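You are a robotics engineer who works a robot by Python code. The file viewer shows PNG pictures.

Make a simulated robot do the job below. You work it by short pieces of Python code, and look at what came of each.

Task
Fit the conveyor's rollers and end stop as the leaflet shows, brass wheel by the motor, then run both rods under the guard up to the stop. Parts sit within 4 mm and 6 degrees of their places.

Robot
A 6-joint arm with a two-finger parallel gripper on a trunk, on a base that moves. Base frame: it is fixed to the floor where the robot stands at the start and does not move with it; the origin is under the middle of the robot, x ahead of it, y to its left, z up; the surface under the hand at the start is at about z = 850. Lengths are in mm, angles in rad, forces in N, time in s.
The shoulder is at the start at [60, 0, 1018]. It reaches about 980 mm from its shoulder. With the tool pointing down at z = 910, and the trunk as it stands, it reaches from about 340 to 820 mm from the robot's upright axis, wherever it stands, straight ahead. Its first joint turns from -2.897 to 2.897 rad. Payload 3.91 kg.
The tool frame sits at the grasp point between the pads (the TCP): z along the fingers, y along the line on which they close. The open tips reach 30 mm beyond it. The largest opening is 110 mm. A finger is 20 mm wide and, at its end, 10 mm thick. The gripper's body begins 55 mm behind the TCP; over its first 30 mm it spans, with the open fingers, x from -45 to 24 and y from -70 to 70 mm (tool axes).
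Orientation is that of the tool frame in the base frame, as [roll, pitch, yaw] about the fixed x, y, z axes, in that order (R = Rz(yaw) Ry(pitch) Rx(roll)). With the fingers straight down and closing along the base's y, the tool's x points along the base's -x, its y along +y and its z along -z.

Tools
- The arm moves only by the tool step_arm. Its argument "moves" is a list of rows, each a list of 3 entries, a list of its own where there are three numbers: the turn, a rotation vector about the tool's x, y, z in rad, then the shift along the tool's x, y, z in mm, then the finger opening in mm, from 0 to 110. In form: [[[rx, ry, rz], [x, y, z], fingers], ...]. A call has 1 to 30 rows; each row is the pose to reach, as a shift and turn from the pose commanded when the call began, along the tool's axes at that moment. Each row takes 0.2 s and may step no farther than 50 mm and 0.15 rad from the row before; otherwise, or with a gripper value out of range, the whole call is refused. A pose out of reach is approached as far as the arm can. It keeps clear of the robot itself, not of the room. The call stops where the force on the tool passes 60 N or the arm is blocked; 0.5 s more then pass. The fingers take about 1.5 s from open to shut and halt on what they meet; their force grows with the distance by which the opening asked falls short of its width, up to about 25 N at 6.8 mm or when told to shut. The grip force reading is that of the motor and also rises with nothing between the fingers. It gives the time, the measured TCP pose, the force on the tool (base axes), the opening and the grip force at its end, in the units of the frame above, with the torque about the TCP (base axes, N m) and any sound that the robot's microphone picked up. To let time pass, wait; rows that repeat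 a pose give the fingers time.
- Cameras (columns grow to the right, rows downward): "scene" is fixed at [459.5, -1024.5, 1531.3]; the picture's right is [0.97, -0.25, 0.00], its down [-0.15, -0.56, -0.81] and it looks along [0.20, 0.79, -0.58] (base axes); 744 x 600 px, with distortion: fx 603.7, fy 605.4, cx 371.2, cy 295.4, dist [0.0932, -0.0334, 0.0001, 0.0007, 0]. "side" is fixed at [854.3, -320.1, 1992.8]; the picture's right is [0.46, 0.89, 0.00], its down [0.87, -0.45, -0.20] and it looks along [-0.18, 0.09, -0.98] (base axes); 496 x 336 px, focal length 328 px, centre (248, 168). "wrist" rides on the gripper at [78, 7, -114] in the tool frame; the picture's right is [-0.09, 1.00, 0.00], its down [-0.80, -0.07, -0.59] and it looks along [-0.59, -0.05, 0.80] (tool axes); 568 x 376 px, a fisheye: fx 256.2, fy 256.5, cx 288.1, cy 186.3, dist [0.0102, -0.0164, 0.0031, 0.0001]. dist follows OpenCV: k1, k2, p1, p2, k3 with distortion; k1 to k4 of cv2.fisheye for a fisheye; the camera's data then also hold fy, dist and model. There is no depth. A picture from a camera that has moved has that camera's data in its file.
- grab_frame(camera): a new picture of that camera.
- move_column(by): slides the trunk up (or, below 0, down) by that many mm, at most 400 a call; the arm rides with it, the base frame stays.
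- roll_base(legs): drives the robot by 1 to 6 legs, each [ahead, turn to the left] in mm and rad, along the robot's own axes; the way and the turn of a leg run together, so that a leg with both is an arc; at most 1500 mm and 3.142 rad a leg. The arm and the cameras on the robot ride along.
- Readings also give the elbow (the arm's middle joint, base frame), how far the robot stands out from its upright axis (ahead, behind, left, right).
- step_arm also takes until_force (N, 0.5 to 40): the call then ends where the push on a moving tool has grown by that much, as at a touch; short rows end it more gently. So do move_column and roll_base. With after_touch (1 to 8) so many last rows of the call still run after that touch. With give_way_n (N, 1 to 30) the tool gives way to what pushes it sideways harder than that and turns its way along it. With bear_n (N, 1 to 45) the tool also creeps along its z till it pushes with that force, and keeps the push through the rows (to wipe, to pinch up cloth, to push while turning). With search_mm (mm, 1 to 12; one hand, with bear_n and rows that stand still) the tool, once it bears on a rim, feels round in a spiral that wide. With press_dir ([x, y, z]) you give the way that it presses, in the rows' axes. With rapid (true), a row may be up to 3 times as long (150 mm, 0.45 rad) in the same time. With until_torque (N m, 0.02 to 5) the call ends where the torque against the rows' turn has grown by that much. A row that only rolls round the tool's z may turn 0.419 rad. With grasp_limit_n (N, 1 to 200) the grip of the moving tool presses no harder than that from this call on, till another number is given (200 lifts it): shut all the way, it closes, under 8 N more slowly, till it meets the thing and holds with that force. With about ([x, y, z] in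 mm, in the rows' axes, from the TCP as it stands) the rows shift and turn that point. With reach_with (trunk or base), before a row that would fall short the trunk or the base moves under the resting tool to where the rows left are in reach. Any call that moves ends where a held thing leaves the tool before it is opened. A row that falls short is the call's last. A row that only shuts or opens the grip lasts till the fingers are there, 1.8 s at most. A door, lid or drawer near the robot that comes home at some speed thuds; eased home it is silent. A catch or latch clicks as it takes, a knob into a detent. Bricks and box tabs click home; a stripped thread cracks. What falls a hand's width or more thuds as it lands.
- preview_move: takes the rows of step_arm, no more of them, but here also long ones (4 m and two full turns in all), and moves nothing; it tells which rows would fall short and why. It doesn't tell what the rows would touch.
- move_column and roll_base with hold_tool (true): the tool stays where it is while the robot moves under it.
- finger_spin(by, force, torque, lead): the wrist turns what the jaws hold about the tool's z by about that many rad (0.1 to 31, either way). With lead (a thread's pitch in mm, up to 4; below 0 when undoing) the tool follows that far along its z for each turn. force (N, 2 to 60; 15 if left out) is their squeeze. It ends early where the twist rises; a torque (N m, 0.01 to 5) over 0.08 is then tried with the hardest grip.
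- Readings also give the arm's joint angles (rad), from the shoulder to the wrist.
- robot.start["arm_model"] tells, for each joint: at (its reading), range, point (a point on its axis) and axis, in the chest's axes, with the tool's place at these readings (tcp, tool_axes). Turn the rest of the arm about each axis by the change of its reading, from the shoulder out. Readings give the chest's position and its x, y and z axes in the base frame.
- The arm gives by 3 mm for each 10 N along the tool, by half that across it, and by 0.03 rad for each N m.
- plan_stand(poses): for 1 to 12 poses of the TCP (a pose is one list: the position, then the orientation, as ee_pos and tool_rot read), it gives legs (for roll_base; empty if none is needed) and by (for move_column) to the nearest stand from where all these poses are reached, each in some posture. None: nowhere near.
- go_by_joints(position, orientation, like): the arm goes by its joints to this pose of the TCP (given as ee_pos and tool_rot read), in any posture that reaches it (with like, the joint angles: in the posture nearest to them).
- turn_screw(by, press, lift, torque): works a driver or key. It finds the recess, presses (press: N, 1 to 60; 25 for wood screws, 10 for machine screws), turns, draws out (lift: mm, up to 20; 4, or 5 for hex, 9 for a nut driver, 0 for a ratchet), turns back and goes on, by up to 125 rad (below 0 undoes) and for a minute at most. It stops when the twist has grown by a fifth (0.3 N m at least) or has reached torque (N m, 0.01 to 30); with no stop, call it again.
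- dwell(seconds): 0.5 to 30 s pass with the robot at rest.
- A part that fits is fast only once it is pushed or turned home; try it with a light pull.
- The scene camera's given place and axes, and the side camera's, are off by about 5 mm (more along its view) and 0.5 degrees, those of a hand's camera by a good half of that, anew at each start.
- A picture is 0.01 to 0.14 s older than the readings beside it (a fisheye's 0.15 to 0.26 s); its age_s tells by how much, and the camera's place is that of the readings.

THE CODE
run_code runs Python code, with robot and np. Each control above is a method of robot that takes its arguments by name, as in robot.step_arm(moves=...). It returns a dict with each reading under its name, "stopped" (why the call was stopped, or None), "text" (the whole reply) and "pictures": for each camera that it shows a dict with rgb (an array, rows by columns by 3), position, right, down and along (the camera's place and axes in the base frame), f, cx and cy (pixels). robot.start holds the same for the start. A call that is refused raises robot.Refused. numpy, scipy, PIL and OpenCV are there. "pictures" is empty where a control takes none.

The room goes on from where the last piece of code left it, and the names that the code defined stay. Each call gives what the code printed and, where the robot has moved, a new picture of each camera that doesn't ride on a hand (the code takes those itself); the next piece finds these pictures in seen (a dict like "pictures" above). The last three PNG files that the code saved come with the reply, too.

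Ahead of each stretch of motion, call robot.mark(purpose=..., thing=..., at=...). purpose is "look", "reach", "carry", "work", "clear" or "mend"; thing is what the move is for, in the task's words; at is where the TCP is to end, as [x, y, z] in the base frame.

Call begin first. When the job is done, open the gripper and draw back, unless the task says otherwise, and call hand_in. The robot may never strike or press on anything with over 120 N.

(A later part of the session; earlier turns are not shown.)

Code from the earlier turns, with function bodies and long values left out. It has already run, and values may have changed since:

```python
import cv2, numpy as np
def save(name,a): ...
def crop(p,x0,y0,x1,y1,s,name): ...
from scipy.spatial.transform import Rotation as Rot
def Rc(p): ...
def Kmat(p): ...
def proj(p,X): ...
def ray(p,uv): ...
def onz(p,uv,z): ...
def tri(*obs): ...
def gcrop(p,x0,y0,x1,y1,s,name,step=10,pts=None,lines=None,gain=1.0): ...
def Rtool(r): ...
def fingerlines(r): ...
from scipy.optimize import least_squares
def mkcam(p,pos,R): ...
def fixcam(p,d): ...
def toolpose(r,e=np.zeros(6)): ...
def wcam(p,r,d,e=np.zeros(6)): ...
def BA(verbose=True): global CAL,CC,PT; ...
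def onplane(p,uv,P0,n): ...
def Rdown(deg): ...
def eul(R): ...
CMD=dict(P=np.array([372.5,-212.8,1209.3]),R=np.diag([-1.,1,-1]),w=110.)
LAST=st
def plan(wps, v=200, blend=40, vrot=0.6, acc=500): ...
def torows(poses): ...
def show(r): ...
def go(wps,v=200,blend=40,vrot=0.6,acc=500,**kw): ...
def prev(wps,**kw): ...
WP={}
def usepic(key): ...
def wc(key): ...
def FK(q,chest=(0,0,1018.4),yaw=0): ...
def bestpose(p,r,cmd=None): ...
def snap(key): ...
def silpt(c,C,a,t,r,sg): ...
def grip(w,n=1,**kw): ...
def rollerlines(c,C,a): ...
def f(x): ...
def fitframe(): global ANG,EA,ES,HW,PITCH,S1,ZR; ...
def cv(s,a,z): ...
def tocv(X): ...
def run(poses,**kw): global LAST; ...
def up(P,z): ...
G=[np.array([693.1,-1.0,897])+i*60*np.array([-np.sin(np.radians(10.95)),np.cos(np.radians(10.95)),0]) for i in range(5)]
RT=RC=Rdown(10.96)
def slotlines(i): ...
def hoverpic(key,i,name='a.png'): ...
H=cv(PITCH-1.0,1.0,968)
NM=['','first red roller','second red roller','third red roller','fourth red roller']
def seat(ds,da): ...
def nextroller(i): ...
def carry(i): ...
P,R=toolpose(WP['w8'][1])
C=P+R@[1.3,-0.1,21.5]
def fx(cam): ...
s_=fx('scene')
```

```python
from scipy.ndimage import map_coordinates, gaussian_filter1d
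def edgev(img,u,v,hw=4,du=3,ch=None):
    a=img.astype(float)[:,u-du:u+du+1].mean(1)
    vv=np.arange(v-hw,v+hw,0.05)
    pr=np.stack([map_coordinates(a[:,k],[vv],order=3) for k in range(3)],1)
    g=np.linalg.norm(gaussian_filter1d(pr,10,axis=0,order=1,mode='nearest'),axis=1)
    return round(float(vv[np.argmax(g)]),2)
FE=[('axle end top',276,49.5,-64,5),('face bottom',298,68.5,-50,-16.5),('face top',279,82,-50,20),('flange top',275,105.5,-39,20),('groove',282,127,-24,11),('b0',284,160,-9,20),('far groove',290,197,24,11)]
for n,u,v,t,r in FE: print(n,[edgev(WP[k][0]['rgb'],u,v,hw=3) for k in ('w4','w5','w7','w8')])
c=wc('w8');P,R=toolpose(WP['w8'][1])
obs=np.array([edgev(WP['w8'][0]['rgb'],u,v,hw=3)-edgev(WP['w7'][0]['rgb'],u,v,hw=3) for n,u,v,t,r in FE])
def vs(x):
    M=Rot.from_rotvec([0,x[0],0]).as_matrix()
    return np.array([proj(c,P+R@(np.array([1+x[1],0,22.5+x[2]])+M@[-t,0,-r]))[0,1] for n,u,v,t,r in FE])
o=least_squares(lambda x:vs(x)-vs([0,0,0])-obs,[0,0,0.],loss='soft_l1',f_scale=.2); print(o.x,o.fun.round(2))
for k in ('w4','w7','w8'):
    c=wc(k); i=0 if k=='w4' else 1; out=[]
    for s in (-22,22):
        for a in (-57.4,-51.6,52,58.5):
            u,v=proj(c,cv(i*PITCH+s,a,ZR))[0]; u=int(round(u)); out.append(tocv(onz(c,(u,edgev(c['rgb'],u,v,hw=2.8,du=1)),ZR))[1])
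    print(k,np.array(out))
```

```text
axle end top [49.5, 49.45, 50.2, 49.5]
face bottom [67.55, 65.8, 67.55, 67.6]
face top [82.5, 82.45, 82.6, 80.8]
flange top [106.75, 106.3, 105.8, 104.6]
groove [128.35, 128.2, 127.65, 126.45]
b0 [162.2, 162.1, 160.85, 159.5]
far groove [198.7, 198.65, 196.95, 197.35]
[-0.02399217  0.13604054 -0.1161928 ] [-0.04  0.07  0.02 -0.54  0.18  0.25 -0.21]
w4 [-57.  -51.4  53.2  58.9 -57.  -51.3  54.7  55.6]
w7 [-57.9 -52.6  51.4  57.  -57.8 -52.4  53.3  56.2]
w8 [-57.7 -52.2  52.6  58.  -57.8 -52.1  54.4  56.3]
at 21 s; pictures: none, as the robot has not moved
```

```python
cc=np.array([1,0,22.5]); Rn=CMD['R']@Rot.from_rotvec([0,0.022,0]).as_matrix()
Q=CMD['P']+CMD['R']@cc-Rn@cc-1.2*EA
robot.mark(purpose='carry',thing=NM[1],at=list(up(Q,925)))
poses=[(Q,Rn,25.)]+[(up(Q,z),Rn,25.) for z in np.linspace(Q[2]-2,923,9)]
r=run(poses,until_force=4)
c=hoverpic('w9',1,'a.png')
```

```text
{'stopped': "stopped in row 10: the force on the tool changed by as much as was asked; the commanded pose now lies on the row's line, as far along as the tool got", 'clock': 24.1, 'ee_pos': [476.1, -86.1, 927.0], 'tool_rot': [-3.141, -0.018, -2.954], 'force': [-0.5, 0.8, -1.1], 'ft_torque': [0.05, -0.03, 0.03], 'width': 39.1, 'grasp_force': 25.9, 'joint angles': [0.197, 0.309, 0.0, 2.121, -0.012, 0.728, -0.377]}
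  > joints allow a turn about the tool's z of: [3.316, -2.618]
  > stopped in row 10: the force on the tool changed by as much as was asked; the commanded pose now lies on the row's line, as far along as the tool got
tool [109.7   0.1 927. ] cmd [108.6  -0.1 927. ] roller if held like the black one [109.8  -1.5 906.1]
at 24 s; pictures: scene, side, a.png
```

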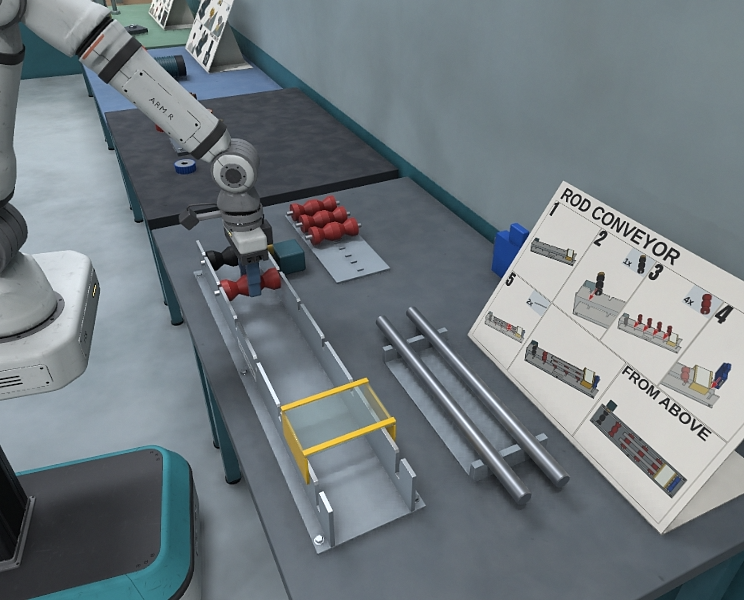

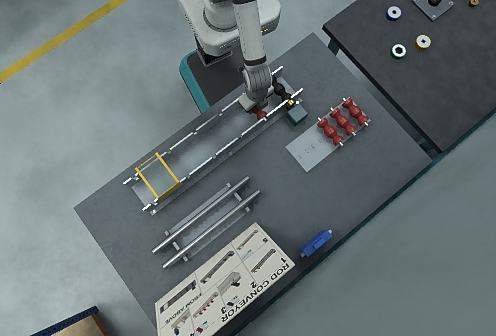

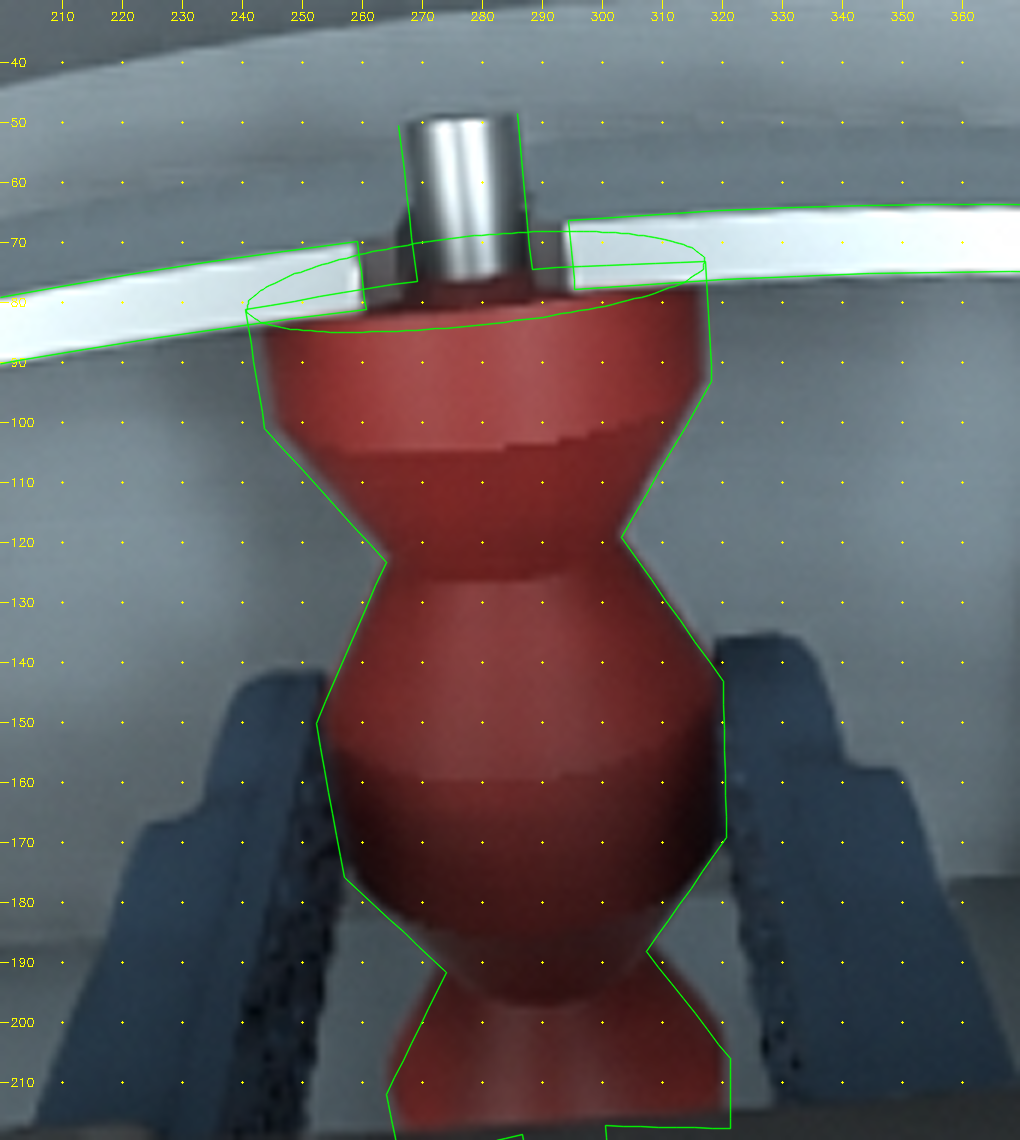

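```python
def carry(i):
    robot.mark(purpose='carry',thing=NM[i],at=list(cv(i*PITCH-1,0,926)))
    H=cv(i*PITCH-1.3,-0.4,970)
    r=go([(up(G[i],1005),RT,None),(up(H,1010),RC,None),(H,RC,None)],blend=[55,35],v=210)
def gaps(key,i):
    c=wc(key); P,R=toolpose(WP[key][1]); out=[]
    for s in (-20,20):
        for a,o in ((-57.6,5.8),(-52,0.15)):
            u,v=proj(c,cv(i*PITCH+s,a,ZR))[0]; u=int(round(u)); out.append((onz(c,(u,edgev(c['rgb'],u,v,hw=3,du=1)),ZR)-S1)@EA+(o if o>1 else -o))
    face=(onz(c,(279,edgev(c['rgb'],279,82.5,hw=3.5)),P[2]-3)-S1)@EA
    u,v=proj(c,cv(i*PITCH-8.7,-54.8,ZR))[0]; v=int(round(v)); ue=edgev(c['rgb'].transpose(1,0,2),v,u,hw=3,du=1)
    sslot=(onz(c,(ue,v),ZR)-S1)@ES+8.4
    sax=(P+R@[55,0.1,23]-S1)@ES
    print('rail',np.round(out,1),'face %.1f gap %.1f slot %.1f axle %.1f'%(face,face-np.mean(out),sslot,sax))
    return sslot-sax,face-np.mean(out)
gaps('w4',0);gaps('w5',0);gaps('w7',1);gaps('w8',1);gaps('w9',1)
nextroller(2); carry(2); hoverpic('w10',2); print(gaps('w10',2))
s_=fx('scene')
gcrop(s_,195,235,315,335,10,'b.png',gain=1.2,lines=sum([rollerlines(s_,cv(i*PITCH,0,903),EA) for i in (0,1)],[]));
```

```text
rail [-51.  -51.7 -51.2 -51.6] face -51.4 gap -0.0 slot -0.3 axle 0.5
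rail [-51.2 -51.6 -51.3 -51.6] face -49.1 gap 2.3 slot 0.5 axle -0.2
rail [-52.1 -52.6 -51.9 -52.5] face -49.6 gap 2.7 slot 109.8 axle 110.1
rail [-51.9 -52.4 -51.9 -52.2] face -50.9 gap 1.2 slot 110.2 axle 109.5
rail [-51.3 -51.6 -51.3 -51.7] face -51.7 gap -0.2 slot 110.2 axle 109.5
{'stopped': None, 'clock': 24.8, 'ee_pos': [476.3, -86.1, 926.8], 'tool_rot': [-3.141, -0.018, -2.954], 'force': [0.6, -0.3, -0.5], 'ft_torque': [-0.02, -0.03, 0.0], 'width': 54.2, 'grasp_force': 0.1, 'joint angles': [0.197, 0.311, 0.0, 2.119, -0.012, 0.728, -0.377]}
  > mean force: [0.25, 0.07, 0.03]
  > joints allow a turn about the tool's z of: [3.316, -2.618]
  off [ 0.5 -1.6 -0.2] [ 0.0002 -0.004  -0.0037]
{'stopped': None, 'clock': 28.0, 'ee_pos': [669.8, 115.8, 899.4], 'tool_rot': [3.14, 0.001, -2.95], 'force': [0.2, -0.2, -0.4], 'ft_torque': [0.01, -0.02, 0.02], 'width': 54.2, 'grasp_force': 0.0, 'joint angles': [-0.188, 0.742, 0.0, 1.445, 0.0, 0.955, -0.002]}
  > joints allow a turn about the tool's z of: [2.967, -2.967]
  off [-0.5 -1.   2.4] [ 0.0018 -0.0007  0.0003]
{'stopped': None, 'clock': 28.8, 'ee_pos': [669.9, 115.9, 899.4], 'tool_rot': [-3.138, 0.007, -2.951], 'force': [-0.2, -0.1, 0.1], 'ft_torque': [-0.01, -0.03, -0.03], 'width': 39.3, 'grasp_force': 25.2, 'joint angles': [-0.188, 0.738, 0.0, 1.452, -0.005, 0.942, 0.002]}
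  > mean force: [0.15, 0.01, -0.13]
  > joints allow a turn about the tool's z of: [2.967, -2.967]
  off [-0.4 -0.9  2.4] [-0.0022 -0.0076 -0.0007]
{'stopped': None, 'clock': 32.1, 'ee_pos': [495.9, -193.5, 971.0], 'tool_rot': [-3.138, 0.005, -2.951], 'force': [0.8, 0.9, -0.8], 'ft_torque': [-0.03, 0.01, 0.02], 'width': 39.2, 'grasp_force': 24.9, 'joint angles': [0.417, 0.333, 0.0, 1.932, 0.0, 0.867, -0.609]}
  > joints allow a turn about the tool's z of: [3.491, -2.269]
  off [-0.5 -0.9  1. ] [-0.0026 -0.0056 -0.0007]
tool [219.   -1.1 970.3] cmd [218.6  -0.4 970. ] roller if held like the black one [219.2  -2.3 949.3]
rail [-50.9 -51.5 -51.  -51.4] face -51.9 gap -0.7 slot 219.3 axle 219.0
(np.float64(0.35705311428031905), np.float64(-0.6937705306125466))
at 32 s; pictures: scene, side, a.png, b.png
```

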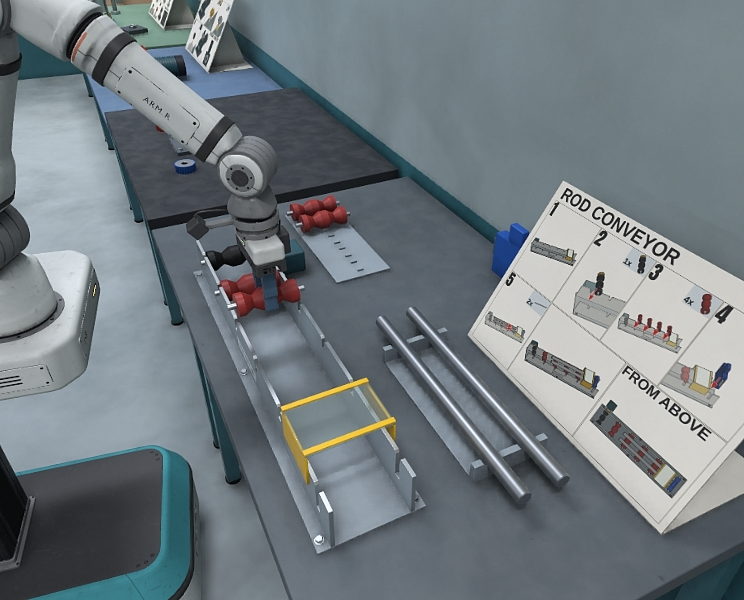

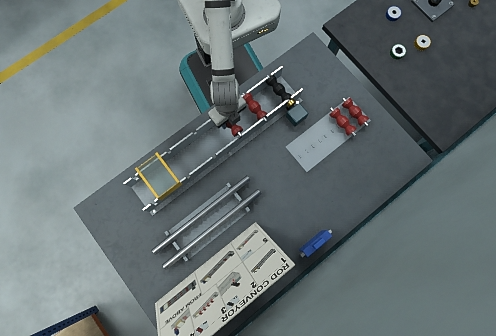

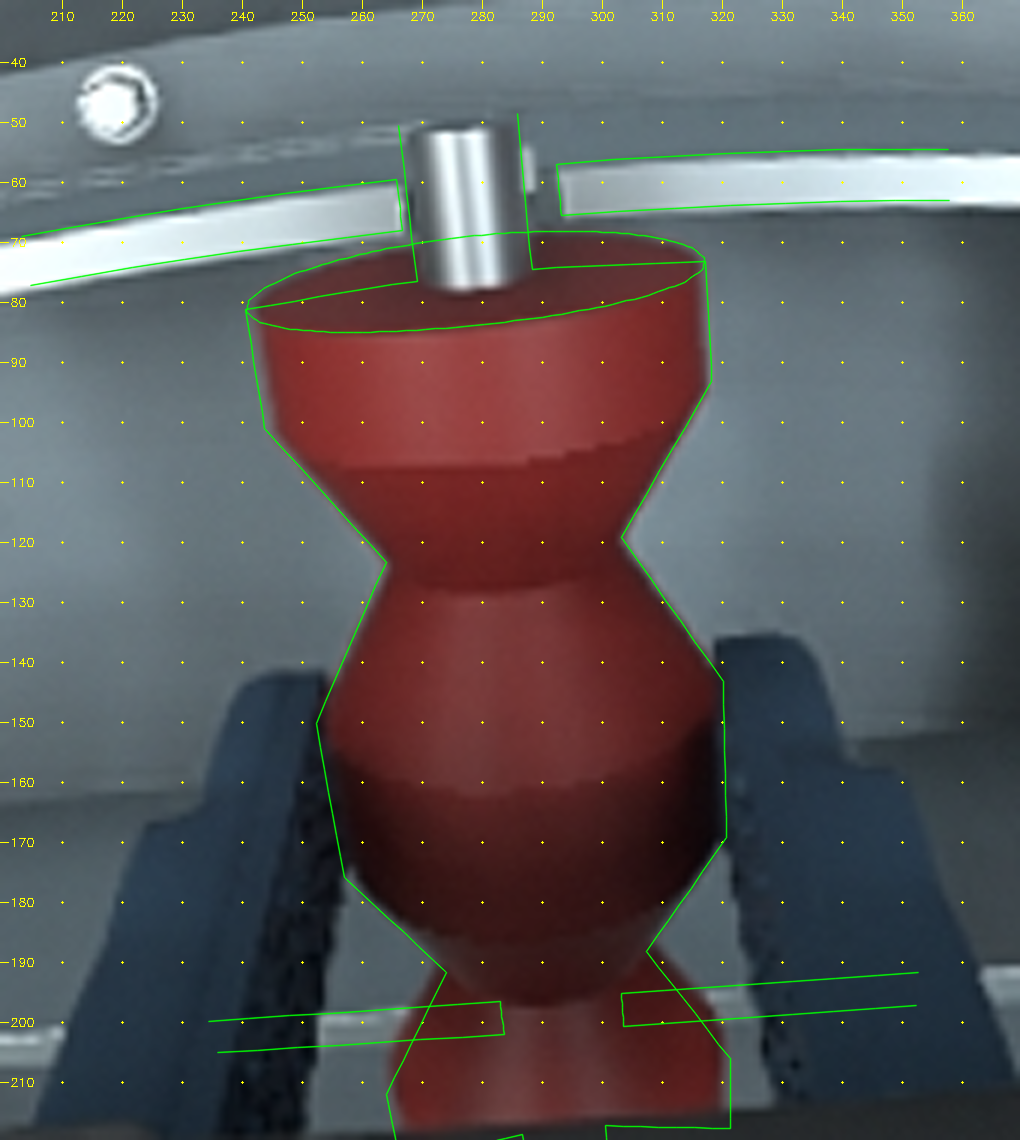

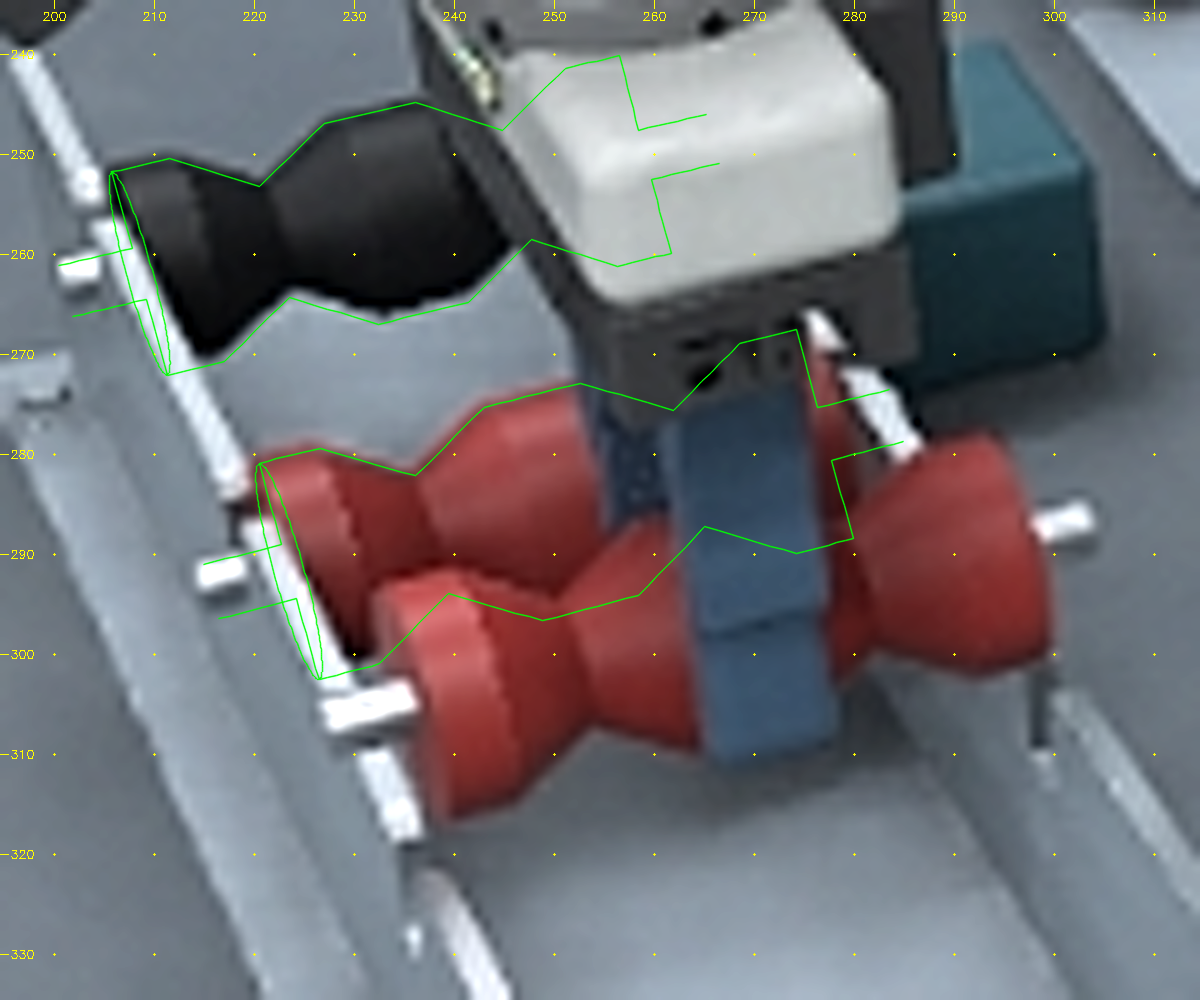

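```python
def seat(ds,da,zend=923):
    Q=CMD['P']+EA*da+ES*ds
    poses=[(up(Q,z),CMD['R'],25.) for z in np.linspace(Q[2]-3,zend,11)]
    r=run(poses,until_force=4)
    return r['ee_pos'][2]<931
if seat(0.3,1.6,924):
    hoverpic('w11',2,'b.png'); gaps('w11',2)
    nextroller(3); carry(3); hoverpic('w12',3); gaps('w12',3)
```

```text
{'stopped': "stopped in row 4: the force on the tool changed by as much as was asked; the commanded pose now lies on the row's line, as far along as the tool got", 'clock': 33.4, 'ee_pos': [498.3, -193.9, 962.3], 'tool_rot': [-3.138, 0.005, -2.951], 'force': [0.6, 0.2, -0.6], 'ft_torque': [0.0, -0.03, 0.01], 'width': 39.2, 'grasp_force': 25.1, 'joint angles': [0.415, 0.349, 0.0, 1.934, 0.0, 0.85, -0.606]}
  > joints allow a turn about the tool's z of: [3.491, -2.269]
  > stopped in row 4: the force on the tool changed by as much as was asked; the commanded pose now lies on the row's line, as far along as the tool got
at 33 s; pictures: scene, side
```

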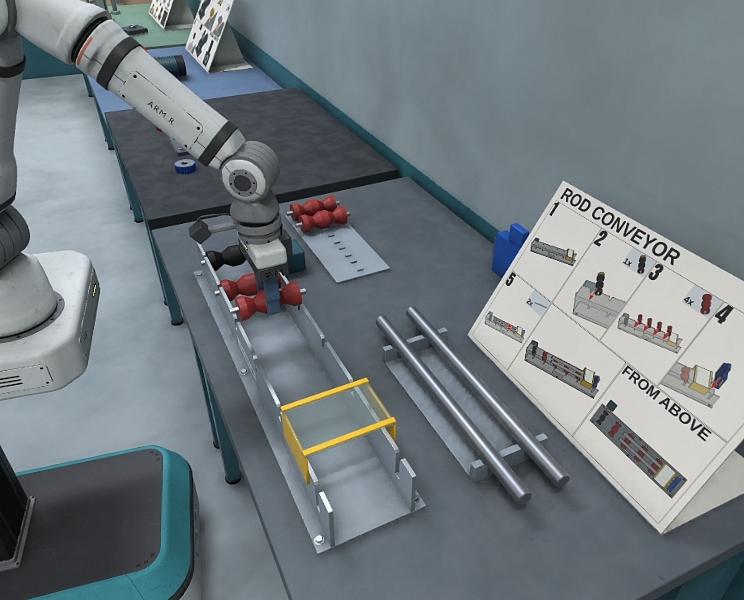

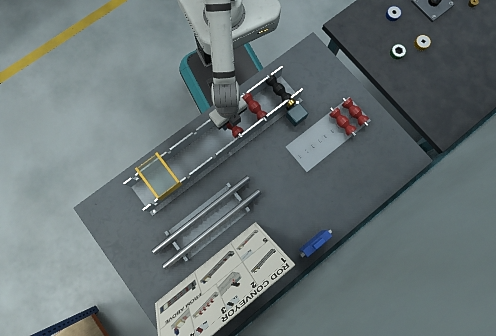

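```python
c=hoverpic('w11',2,'a.png'); gaps('w11',2)
def tilt(k0,k1):
    c=wc(k1);P,R=toolpose(WP[k1][1])
    obs=np.array([edgev(WP[k1][0]['rgb'],u,v,hw=3.5)-edgev(WP[k0][0]['rgb'],u,v,hw=3.5) for n,u,v,t,r in FE])
    def vs(x):
        M=Rot.from_rotvec([0,x[0],0]).as_matrix()
        return np.array([proj(c,P+R@(np.array([1+x[1],0,23+x[2]])+M@[-t,0,-r]))[0,1] for n,u,v,t,r in FE])
    o=least_squares(lambda x:vs(x)-vs([0,0,0])-obs,[0,0,0.],loss='soft_l1',f_scale=.2); print(obs.round(2),o.x,o.fun.round(2)); return o.x
tl=tilt('w10','w11')
s_=fx('scene')
gcrop(s_,220,270,320,340,13,'b.png',gain=1.2);
```

```text
tool [219.7   1.6 962.2] cmd [218.9   1.2 962.3] roller if held like the black one [219.8   0.4 941.2]
rail [-51.2 -51.8 -51.3 -51.6] face -49.4 gap 2.1 slot 219.9 axle 219.7
[-0.1   2.95 -0.55  0.   -0.7  -1.05  0.  ] [-0.03208311 -1.14277313  1.68645691] [ 1.25 -1.21  0.02 -0.89  0.27 -0.02  0.04]
at 33 s; pictures: a.png, b.png
```

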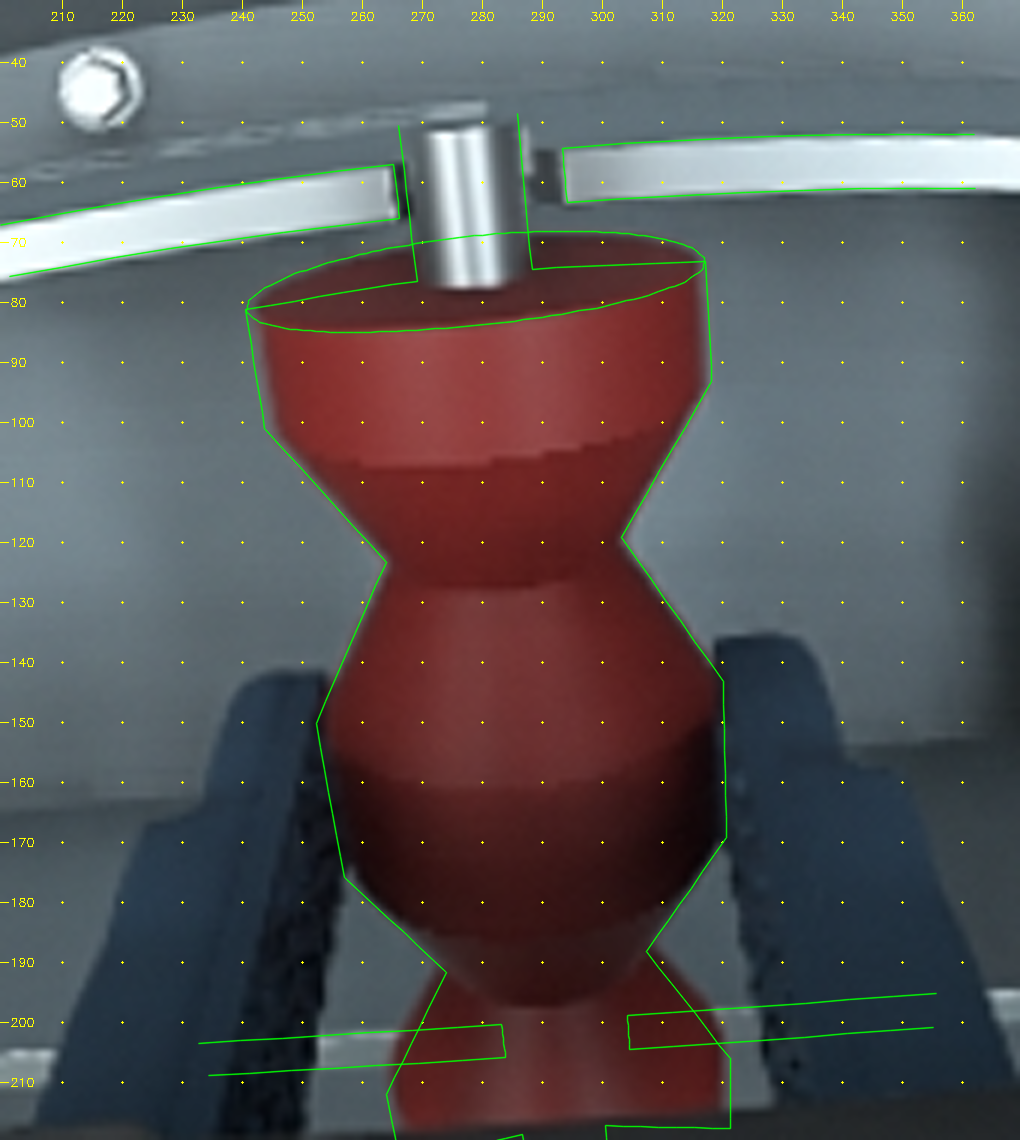

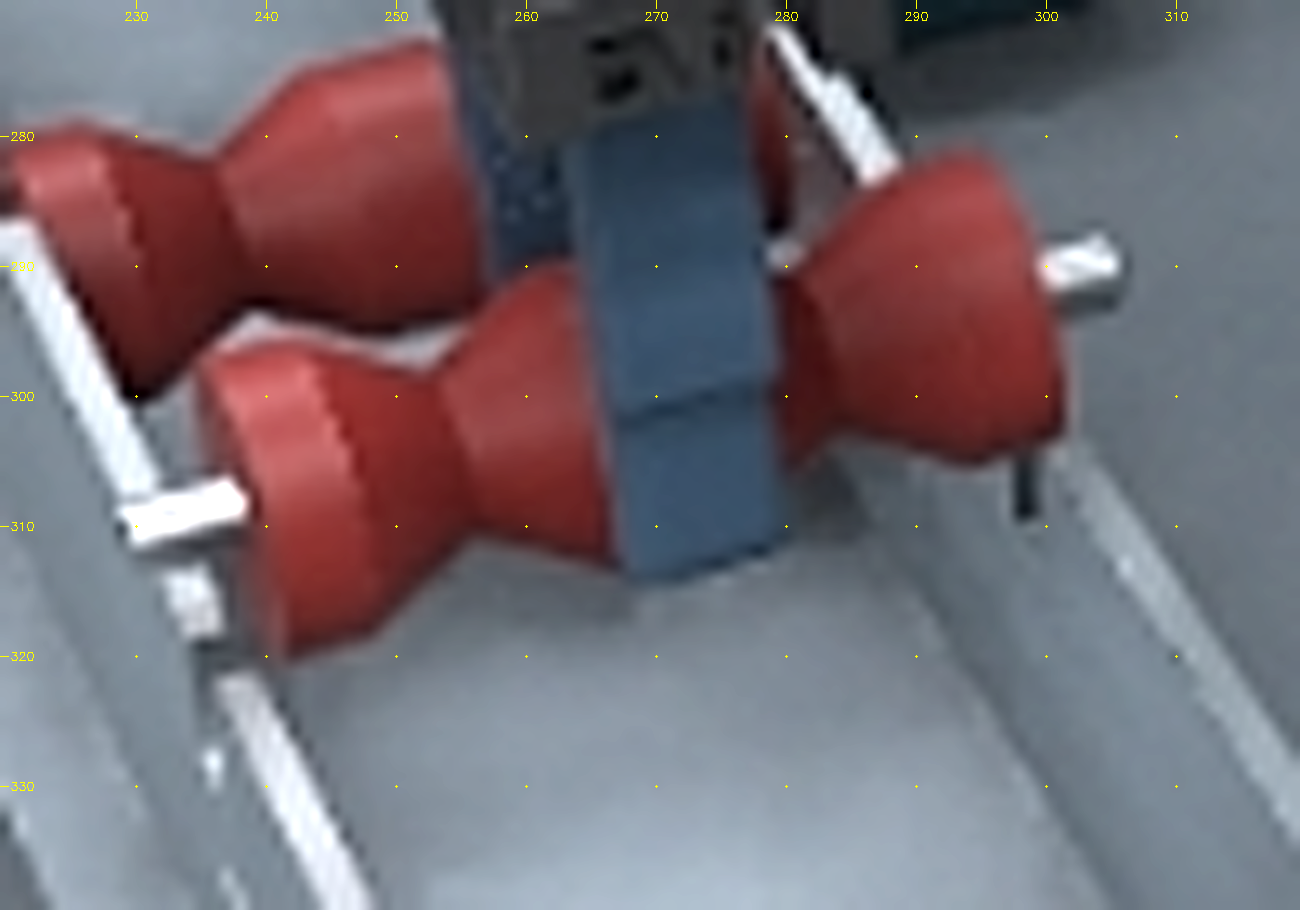

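```python
Q=CMD['P']-1.5*EA
poses=[(Q,CMD['R'],25.)]+[(up(Q,z),CMD['R'],25.) for z in np.linspace(Q[2]-2,924,9)]
r=run(poses,until_force=4)
hoverpic('w12',2,'b.png'); gaps('w12',2)
if r['ee_pos'][2]<931:
    nextroller(3); carry(3); hoverpic('w13',3); gaps('w13',3)
```

```text
{'stopped': "stopped in row 10: the force on the tool changed by as much as was asked; the commanded pose now lies on the row's line, as far along as the tool got", 'clock': 36.1, 'ee_pos': [497.0, -194.2, 928.8], 'tool_rot': [-3.138, 0.005, -2.951], 'force': [-0.4, 0.6, -0.7], 'ft_torque': [-0.02, 0.04, 0.0], 'width': 39.2, 'grasp_force': 25.3, 'joint angles': [0.415, 0.401, 0.0, 1.967, 0.0, 0.766, -0.607]}
  > joints allow a turn about the tool's z of: [3.491, -2.269]
  > stopped in row 10: the force on the tool changed by as much as was asked; the commanded pose now lies on the row's line, as far along as the tool got
tool [219.6  -0.3 928.5] cmd [218.9  -0.3 928.8] roller if held like the black one [219.8  -1.5 907.5]
rail [-51.7 -52.2 -51.8 -52.2] face -51.3 gap 0.7 slot 219.9 axle 219.6
{'stopped': None, 'clock': 36.6, 'ee_pos': [497.2, -194.3, 928.5], 'tool_rot': [-3.138, 0.006, -2.951], 'force': [-0.2, 0.7, 0.4], 'ft_torque': [-0.01, 0.02, 0.01], 'width': 54.2, 'grasp_force': 0.0, 'joint angles': [0.415, 0.403, 0.0, 1.965, 0.0, 0.766, -0.606]}
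  > mean force: [-0.1, 0.57, -0.79]
  > joints allow a turn about the tool's z of: [3.491, -2.269]
  off [ 0.7 -1.4 -0.3] [-0.0024 -0.0066 -0.0007]
{'stopped': None, 'clock': 40.5, 'ee_pos': [659.7, 176.2, 895.5], 'tool_rot': [-3.138, 0.006, -2.951], 'force': [0.1, 0.5, -0.2], 'ft_torque': [-0.03, 0.0, -0.02], 'width': 54.2, 'grasp_force': 0.1, 'joint angles': [-0.286, 0.75, 0.0, 1.44, -0.005, 0.944, 0.099]}
  > joints allow a turn about the tool's z of: [2.793, -2.967]
  off [ 0.8  0.5 -1.5] [-0.0024 -0.0066 -0.0007]
{'stopped': None, 'clock': 41.3, 'ee_pos': [659.8, 176.0, 895.3], 'tool_rot': [-3.137, 0.006, -2.951], 'force': [0.0, -0.7, 0.5], 'ft_torque': [-0.02, -0.02, 0.01], 'width': 39.4, 'grasp_force': 25.0, 'joint angles': [-0.286, 0.752, 0.0, 1.44, -0.007, 0.944, 0.099]}
  > mean force: [-0.23, -0.16, 0.08]
  > joints allow a turn about the tool's z of: [2.793, -2.967]
  off [ 0.9  0.3 -1.7] [-0.0034 -0.0068 -0.0007]
{'stopped': None, 'clock': 45.1, 'ee_pos': [519.3, -300.0, 970.0], 'tool_rot': [-3.138, 0.006, -2.951], 'force': [0.2, -0.2, -2.3], 'ft_torque': [-0.01, -0.04, 0.03], 'width': 39.4, 'grasp_force': 24.9, 'joint angles': [0.579, 0.489, 0.0, 1.686, 0.002, 0.96, -0.771]}
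  > joints allow a turn about the tool's z of: [3.665, -2.094]
  off [2.  0.6 0. ] [-0.0024 -0.0066 -0.0007]
tool [329.1   0.7 970.3] cmd [328.6  -0.4 970. ] roller if held like the black one [329.3  -0.5 949.3]
rail [-52.4 -53.1 -52.5 -53. ] face -52.2 gap 0.6 slot 329.6 axle 329.1
at 45 s; pictures: scene, side, b.png, a.png
```

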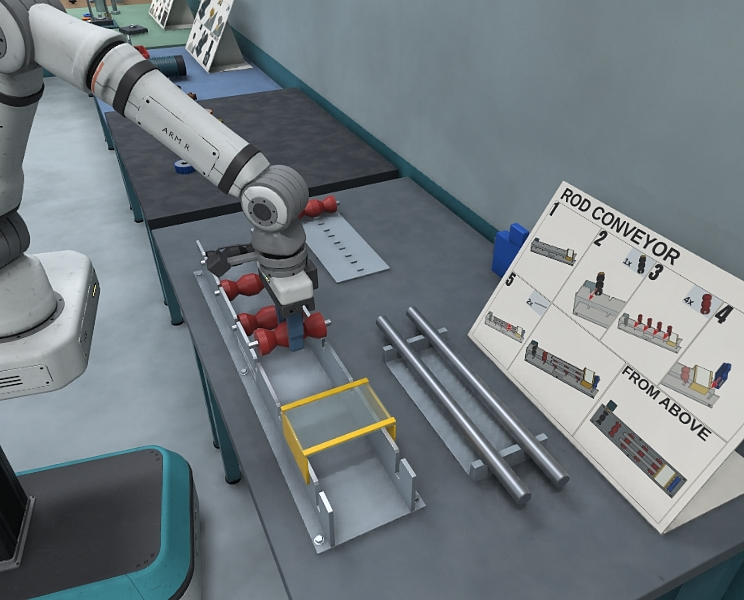

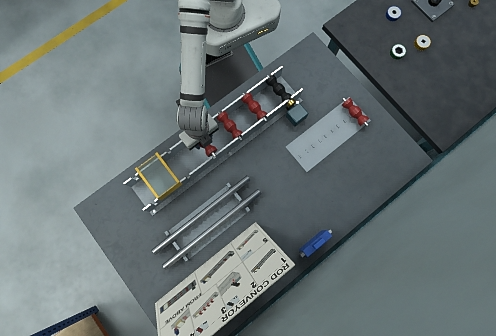

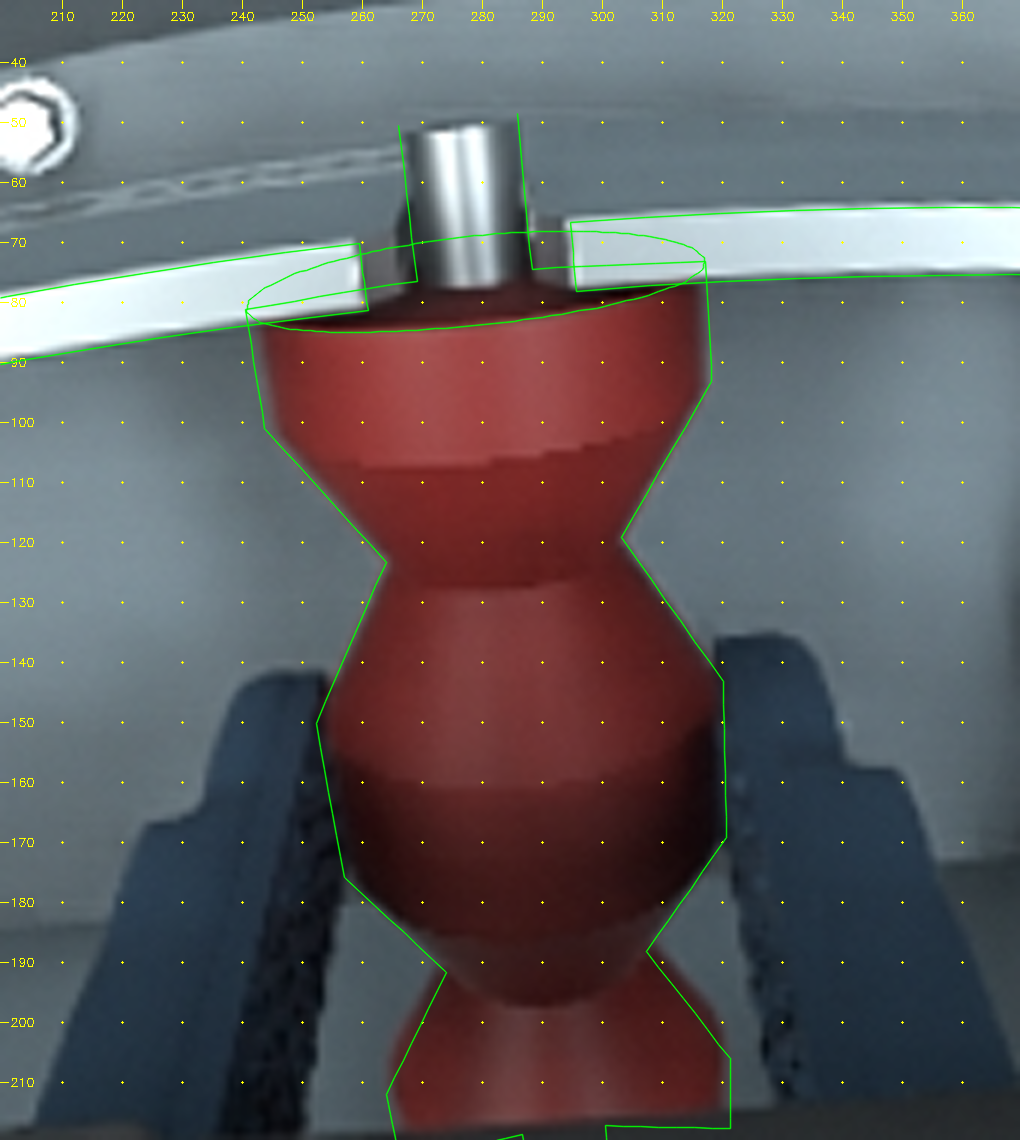

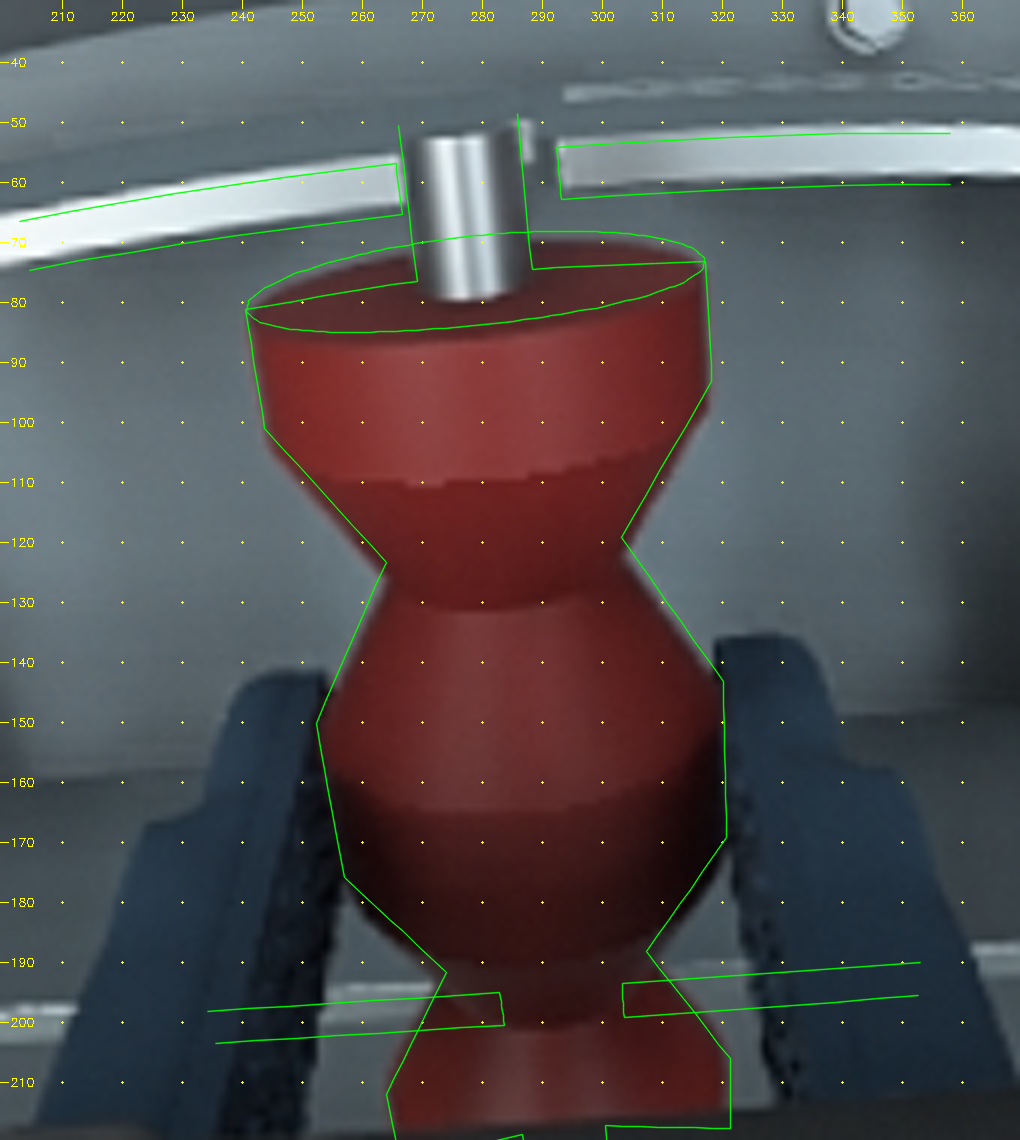

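```python
def gaps(key,i,depth,vf=84):
    c=wc(key); P,R=toolpose(WP[key][1]); out=[]
    for s in (-20,20):
        for a,o in ((-57.6,5.6),(-52,0.0)):
            u,v=proj(c,cv(i*PITCH+s,a,ZR))[0]; u=int(round(u)); out.append((onz(c,(u,edgev(c['rgb'],u,v,hw=3.5,du=1)),ZR)-S1)@EA+o)
    ve=edgev(c['rgb'],279,vf,hw=3.2)
    face=(onz(c,(279,ve),P[2]-depth+20)-S1)@EA
    u,v=proj(c,cv(i*PITCH-8.7,-54.8,ZR))[0]; v=int(round(v)); ue=edgev(c['rgb'].transpose(1,0,2),v,u,hw=3,du=1)
    sslot=(onz(c,(ue,v),ZR)-S1)@ES+8.4
    sax=(P+R@[55,0.1,depth]-S1)@ES
    print(key,'rail',np.round(out,1),'v %.1f face %.1f gap %.1f slot %.1f axle %.1f'%(ve,face,face-np.mean(out),sslot,sax))
    return sslot-sax,face-np.mean(out)
gaps('w5',0,21.1);gaps('w7',1,22.3);gaps('w9',1,22.3,82);gaps('w11',2,24.1);gaps('w12',2,24.1);gaps('w13',3,20,86)
c=wc('w13')
gcrop(c,20,40,220,240,6,'a.png',gain=1.0)
for uv in [(280.5,406.5),(282.2,410.3),(302.8,451),(304.8,455.3),(366,377.5),(368.3,381),(393,416.7),(395.7,420.8)]: print(uv,tocv(onz(CC['sc'],uv,951.5)))
```

```text
w5 rail [-51.4 -51.5 -51.5 -51.5] v 82.5 face -49.5 gap 1.9 slot 0.5 axle -0.2
w7 rail [-52.3 -52.4 -52.1 -52.3] v 82.6 face -49.7 gap 2.5 slot 109.8 axle 110.1
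w9 rail [-51.5 -51.5 -51.5 -51.6] v 81.3 face -51.9 gap -0.4 slot 110.2 axle 109.5
w11 rail [-51.4 -51.6 -51.5 -51.4] v 83.5 face -49.2 gap 2.3 slot 219.9 axle 219.7
w12 rail [-51.9 -52.1 -52.  -52. ] v 83.5 face -51.0 gap 1.0 slot 219.9 axle 219.6
w13 rail [-52.6 -53.  -52.7 -52.9] v 86.2 face -49.8 gap 3.0 slot 329.6 axle 329.1
(280.5, 406.5) [468.8 -61.1 951.5]
(282.2, 410.3) [476.1 -61.3 951.5]
(302.8, 451) [550.  -60.5 951.5]
(304.8, 455.3) [557.1 -60.6 951.5]
(366, 377.5) [469.1  62.4 951.5]
(368.3, 381) [476.7  62.2 951.5]
(393, 416.7) [549.3  62.5 951.5]
(395.7, 420.8) [556.9  62.4 951.5]
at 45 s; pictures: a.png
```

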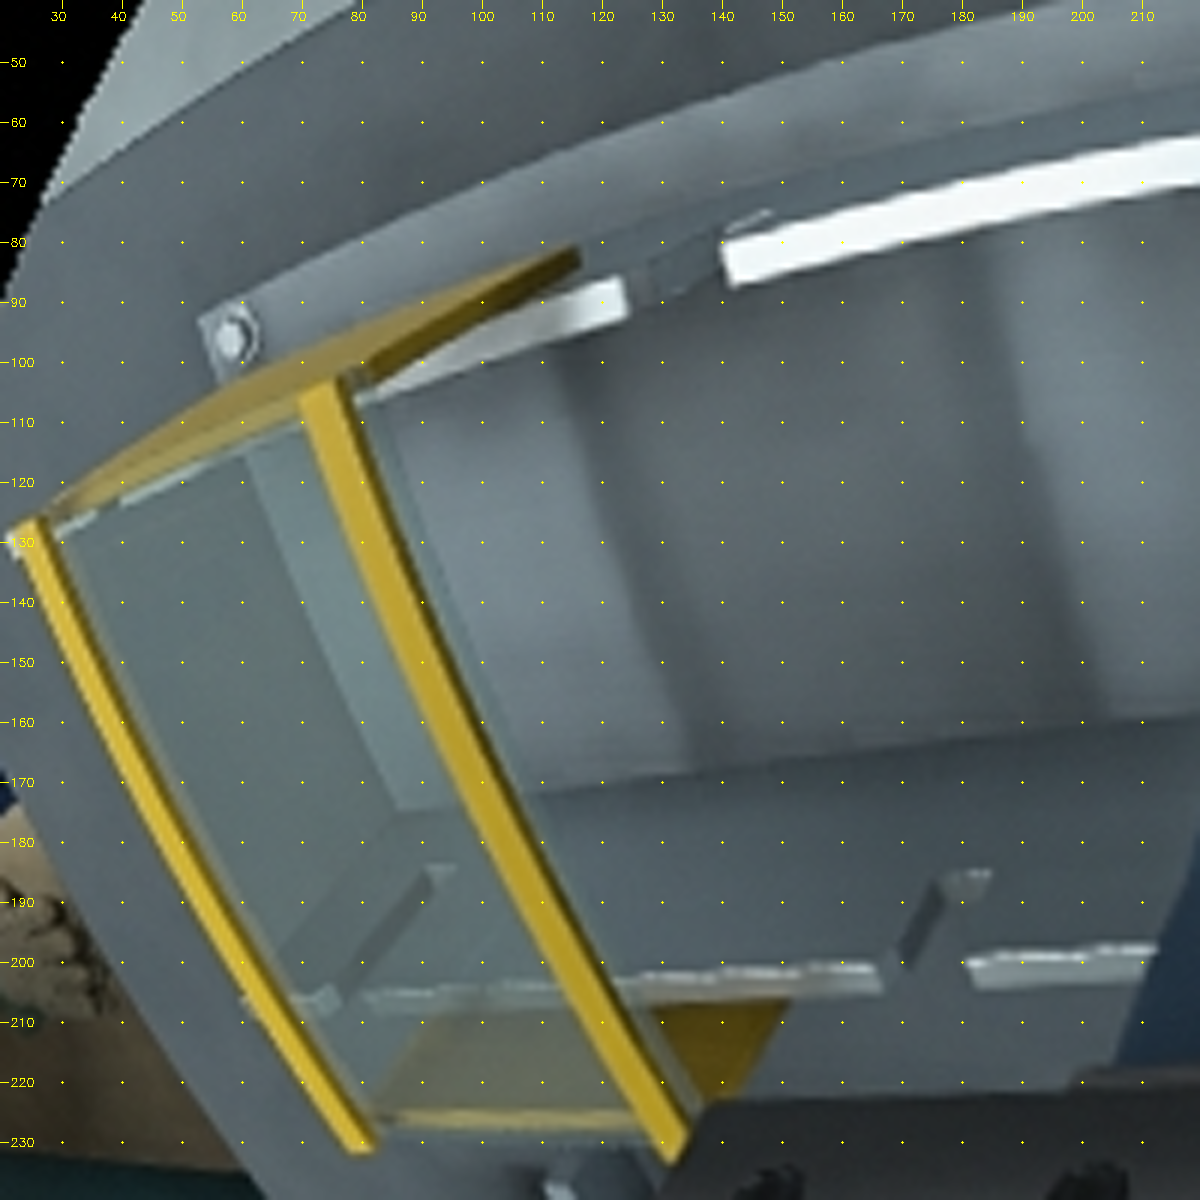

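```python
for uv in [(81.5,103.7),(136,222),(76.5,102),(131.5,233.5)]: print(uv,tocv(onplane(c,uv,cv(469,0,0),ES)))
def lean(R,deg): return Rot.from_rotvec(-EA*np.radians(deg)).as_matrix()@R
RL=lean(RC,25); print(RL[:,2]@ES)
ok=seat(0.3,-2.0,921.5)
hoverpic('w14',3,'b.png'); gaps('w14',3,20,86)
if ok:
    nextroller(4); DEP=LAST['ee_pos'][2]-875.3; print('depth',DEP)
    A5=cv(4*PITCH-1.0,-1.2,926)           # roller axis just above the slot's mouth
    H=A5-RL[:,2]*(DEP+24)
    robot.mark(purpose='carry',thing=NM[4],at=list(up(A5,904)-RL[:,2]*DEP))
    wps=[(up(G[4],1010),RT,None),(H-RL[:,2]*65,RL,None),(H,RL,None)]
    prev(wps,blend=[55,35],v=210)
    r=go(wps,blend=[55,35],v=210,acc=350)
    c=snap('w15'); P,R=toolpose(WP['w15'][1]); C=P+R@[1.3,-0.1,DEP]; print(tocv(C))
    gcrop(c,150,20,400,230,5,'a.png',lines=rollerlines(c,C,-R[:,0])+slotlines(4))
```

```text
(81.5, 103.7) [469.  -58.9 943.6]
(136, 222) [469.   53.2 943.3]
(76.5, 102) [469.  -62.  947.9]
(131.5, 233.5) [469.   55.2 955.6]
0.42261826174069933
{'stopped': "stopped in row 5: the force on the tool changed by as much as was asked; the commanded pose now lies on the row's line, as far along as the tool got", 'clock': 46.5, 'ee_pos': [516.9, -301.5, 957.8], 'tool_rot': [-3.138, 0.006, -2.951], 'force': [0.7, 0.3, -1.4], 'ft_torque': [0.0, -0.02, 0.02], 'width': 39.4, 'grasp_force': 24.8, 'joint angles': [0.583, 0.499, 0.0, 1.702, 0.002, 0.934, -0.775]}
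  > joints allow a turn about the tool's z of: [3.665, -2.094]
  > stopped in row 5: the force on the tool changed by as much as was asked; the commanded pose now lies on the row's line, as far along as the tool got
tool [329.8  -1.3 958.1] cmd [328.9  -2.4 957.8] roller if held like the black one [330.   -2.5 937.1]
w14 rail [-51.8 -52.  -52.  -51.9] v 87.3 face -51.3 gap 0.7 slot 330.1 axle 329.7
at 47 s; pictures: scene, side, b.png
```

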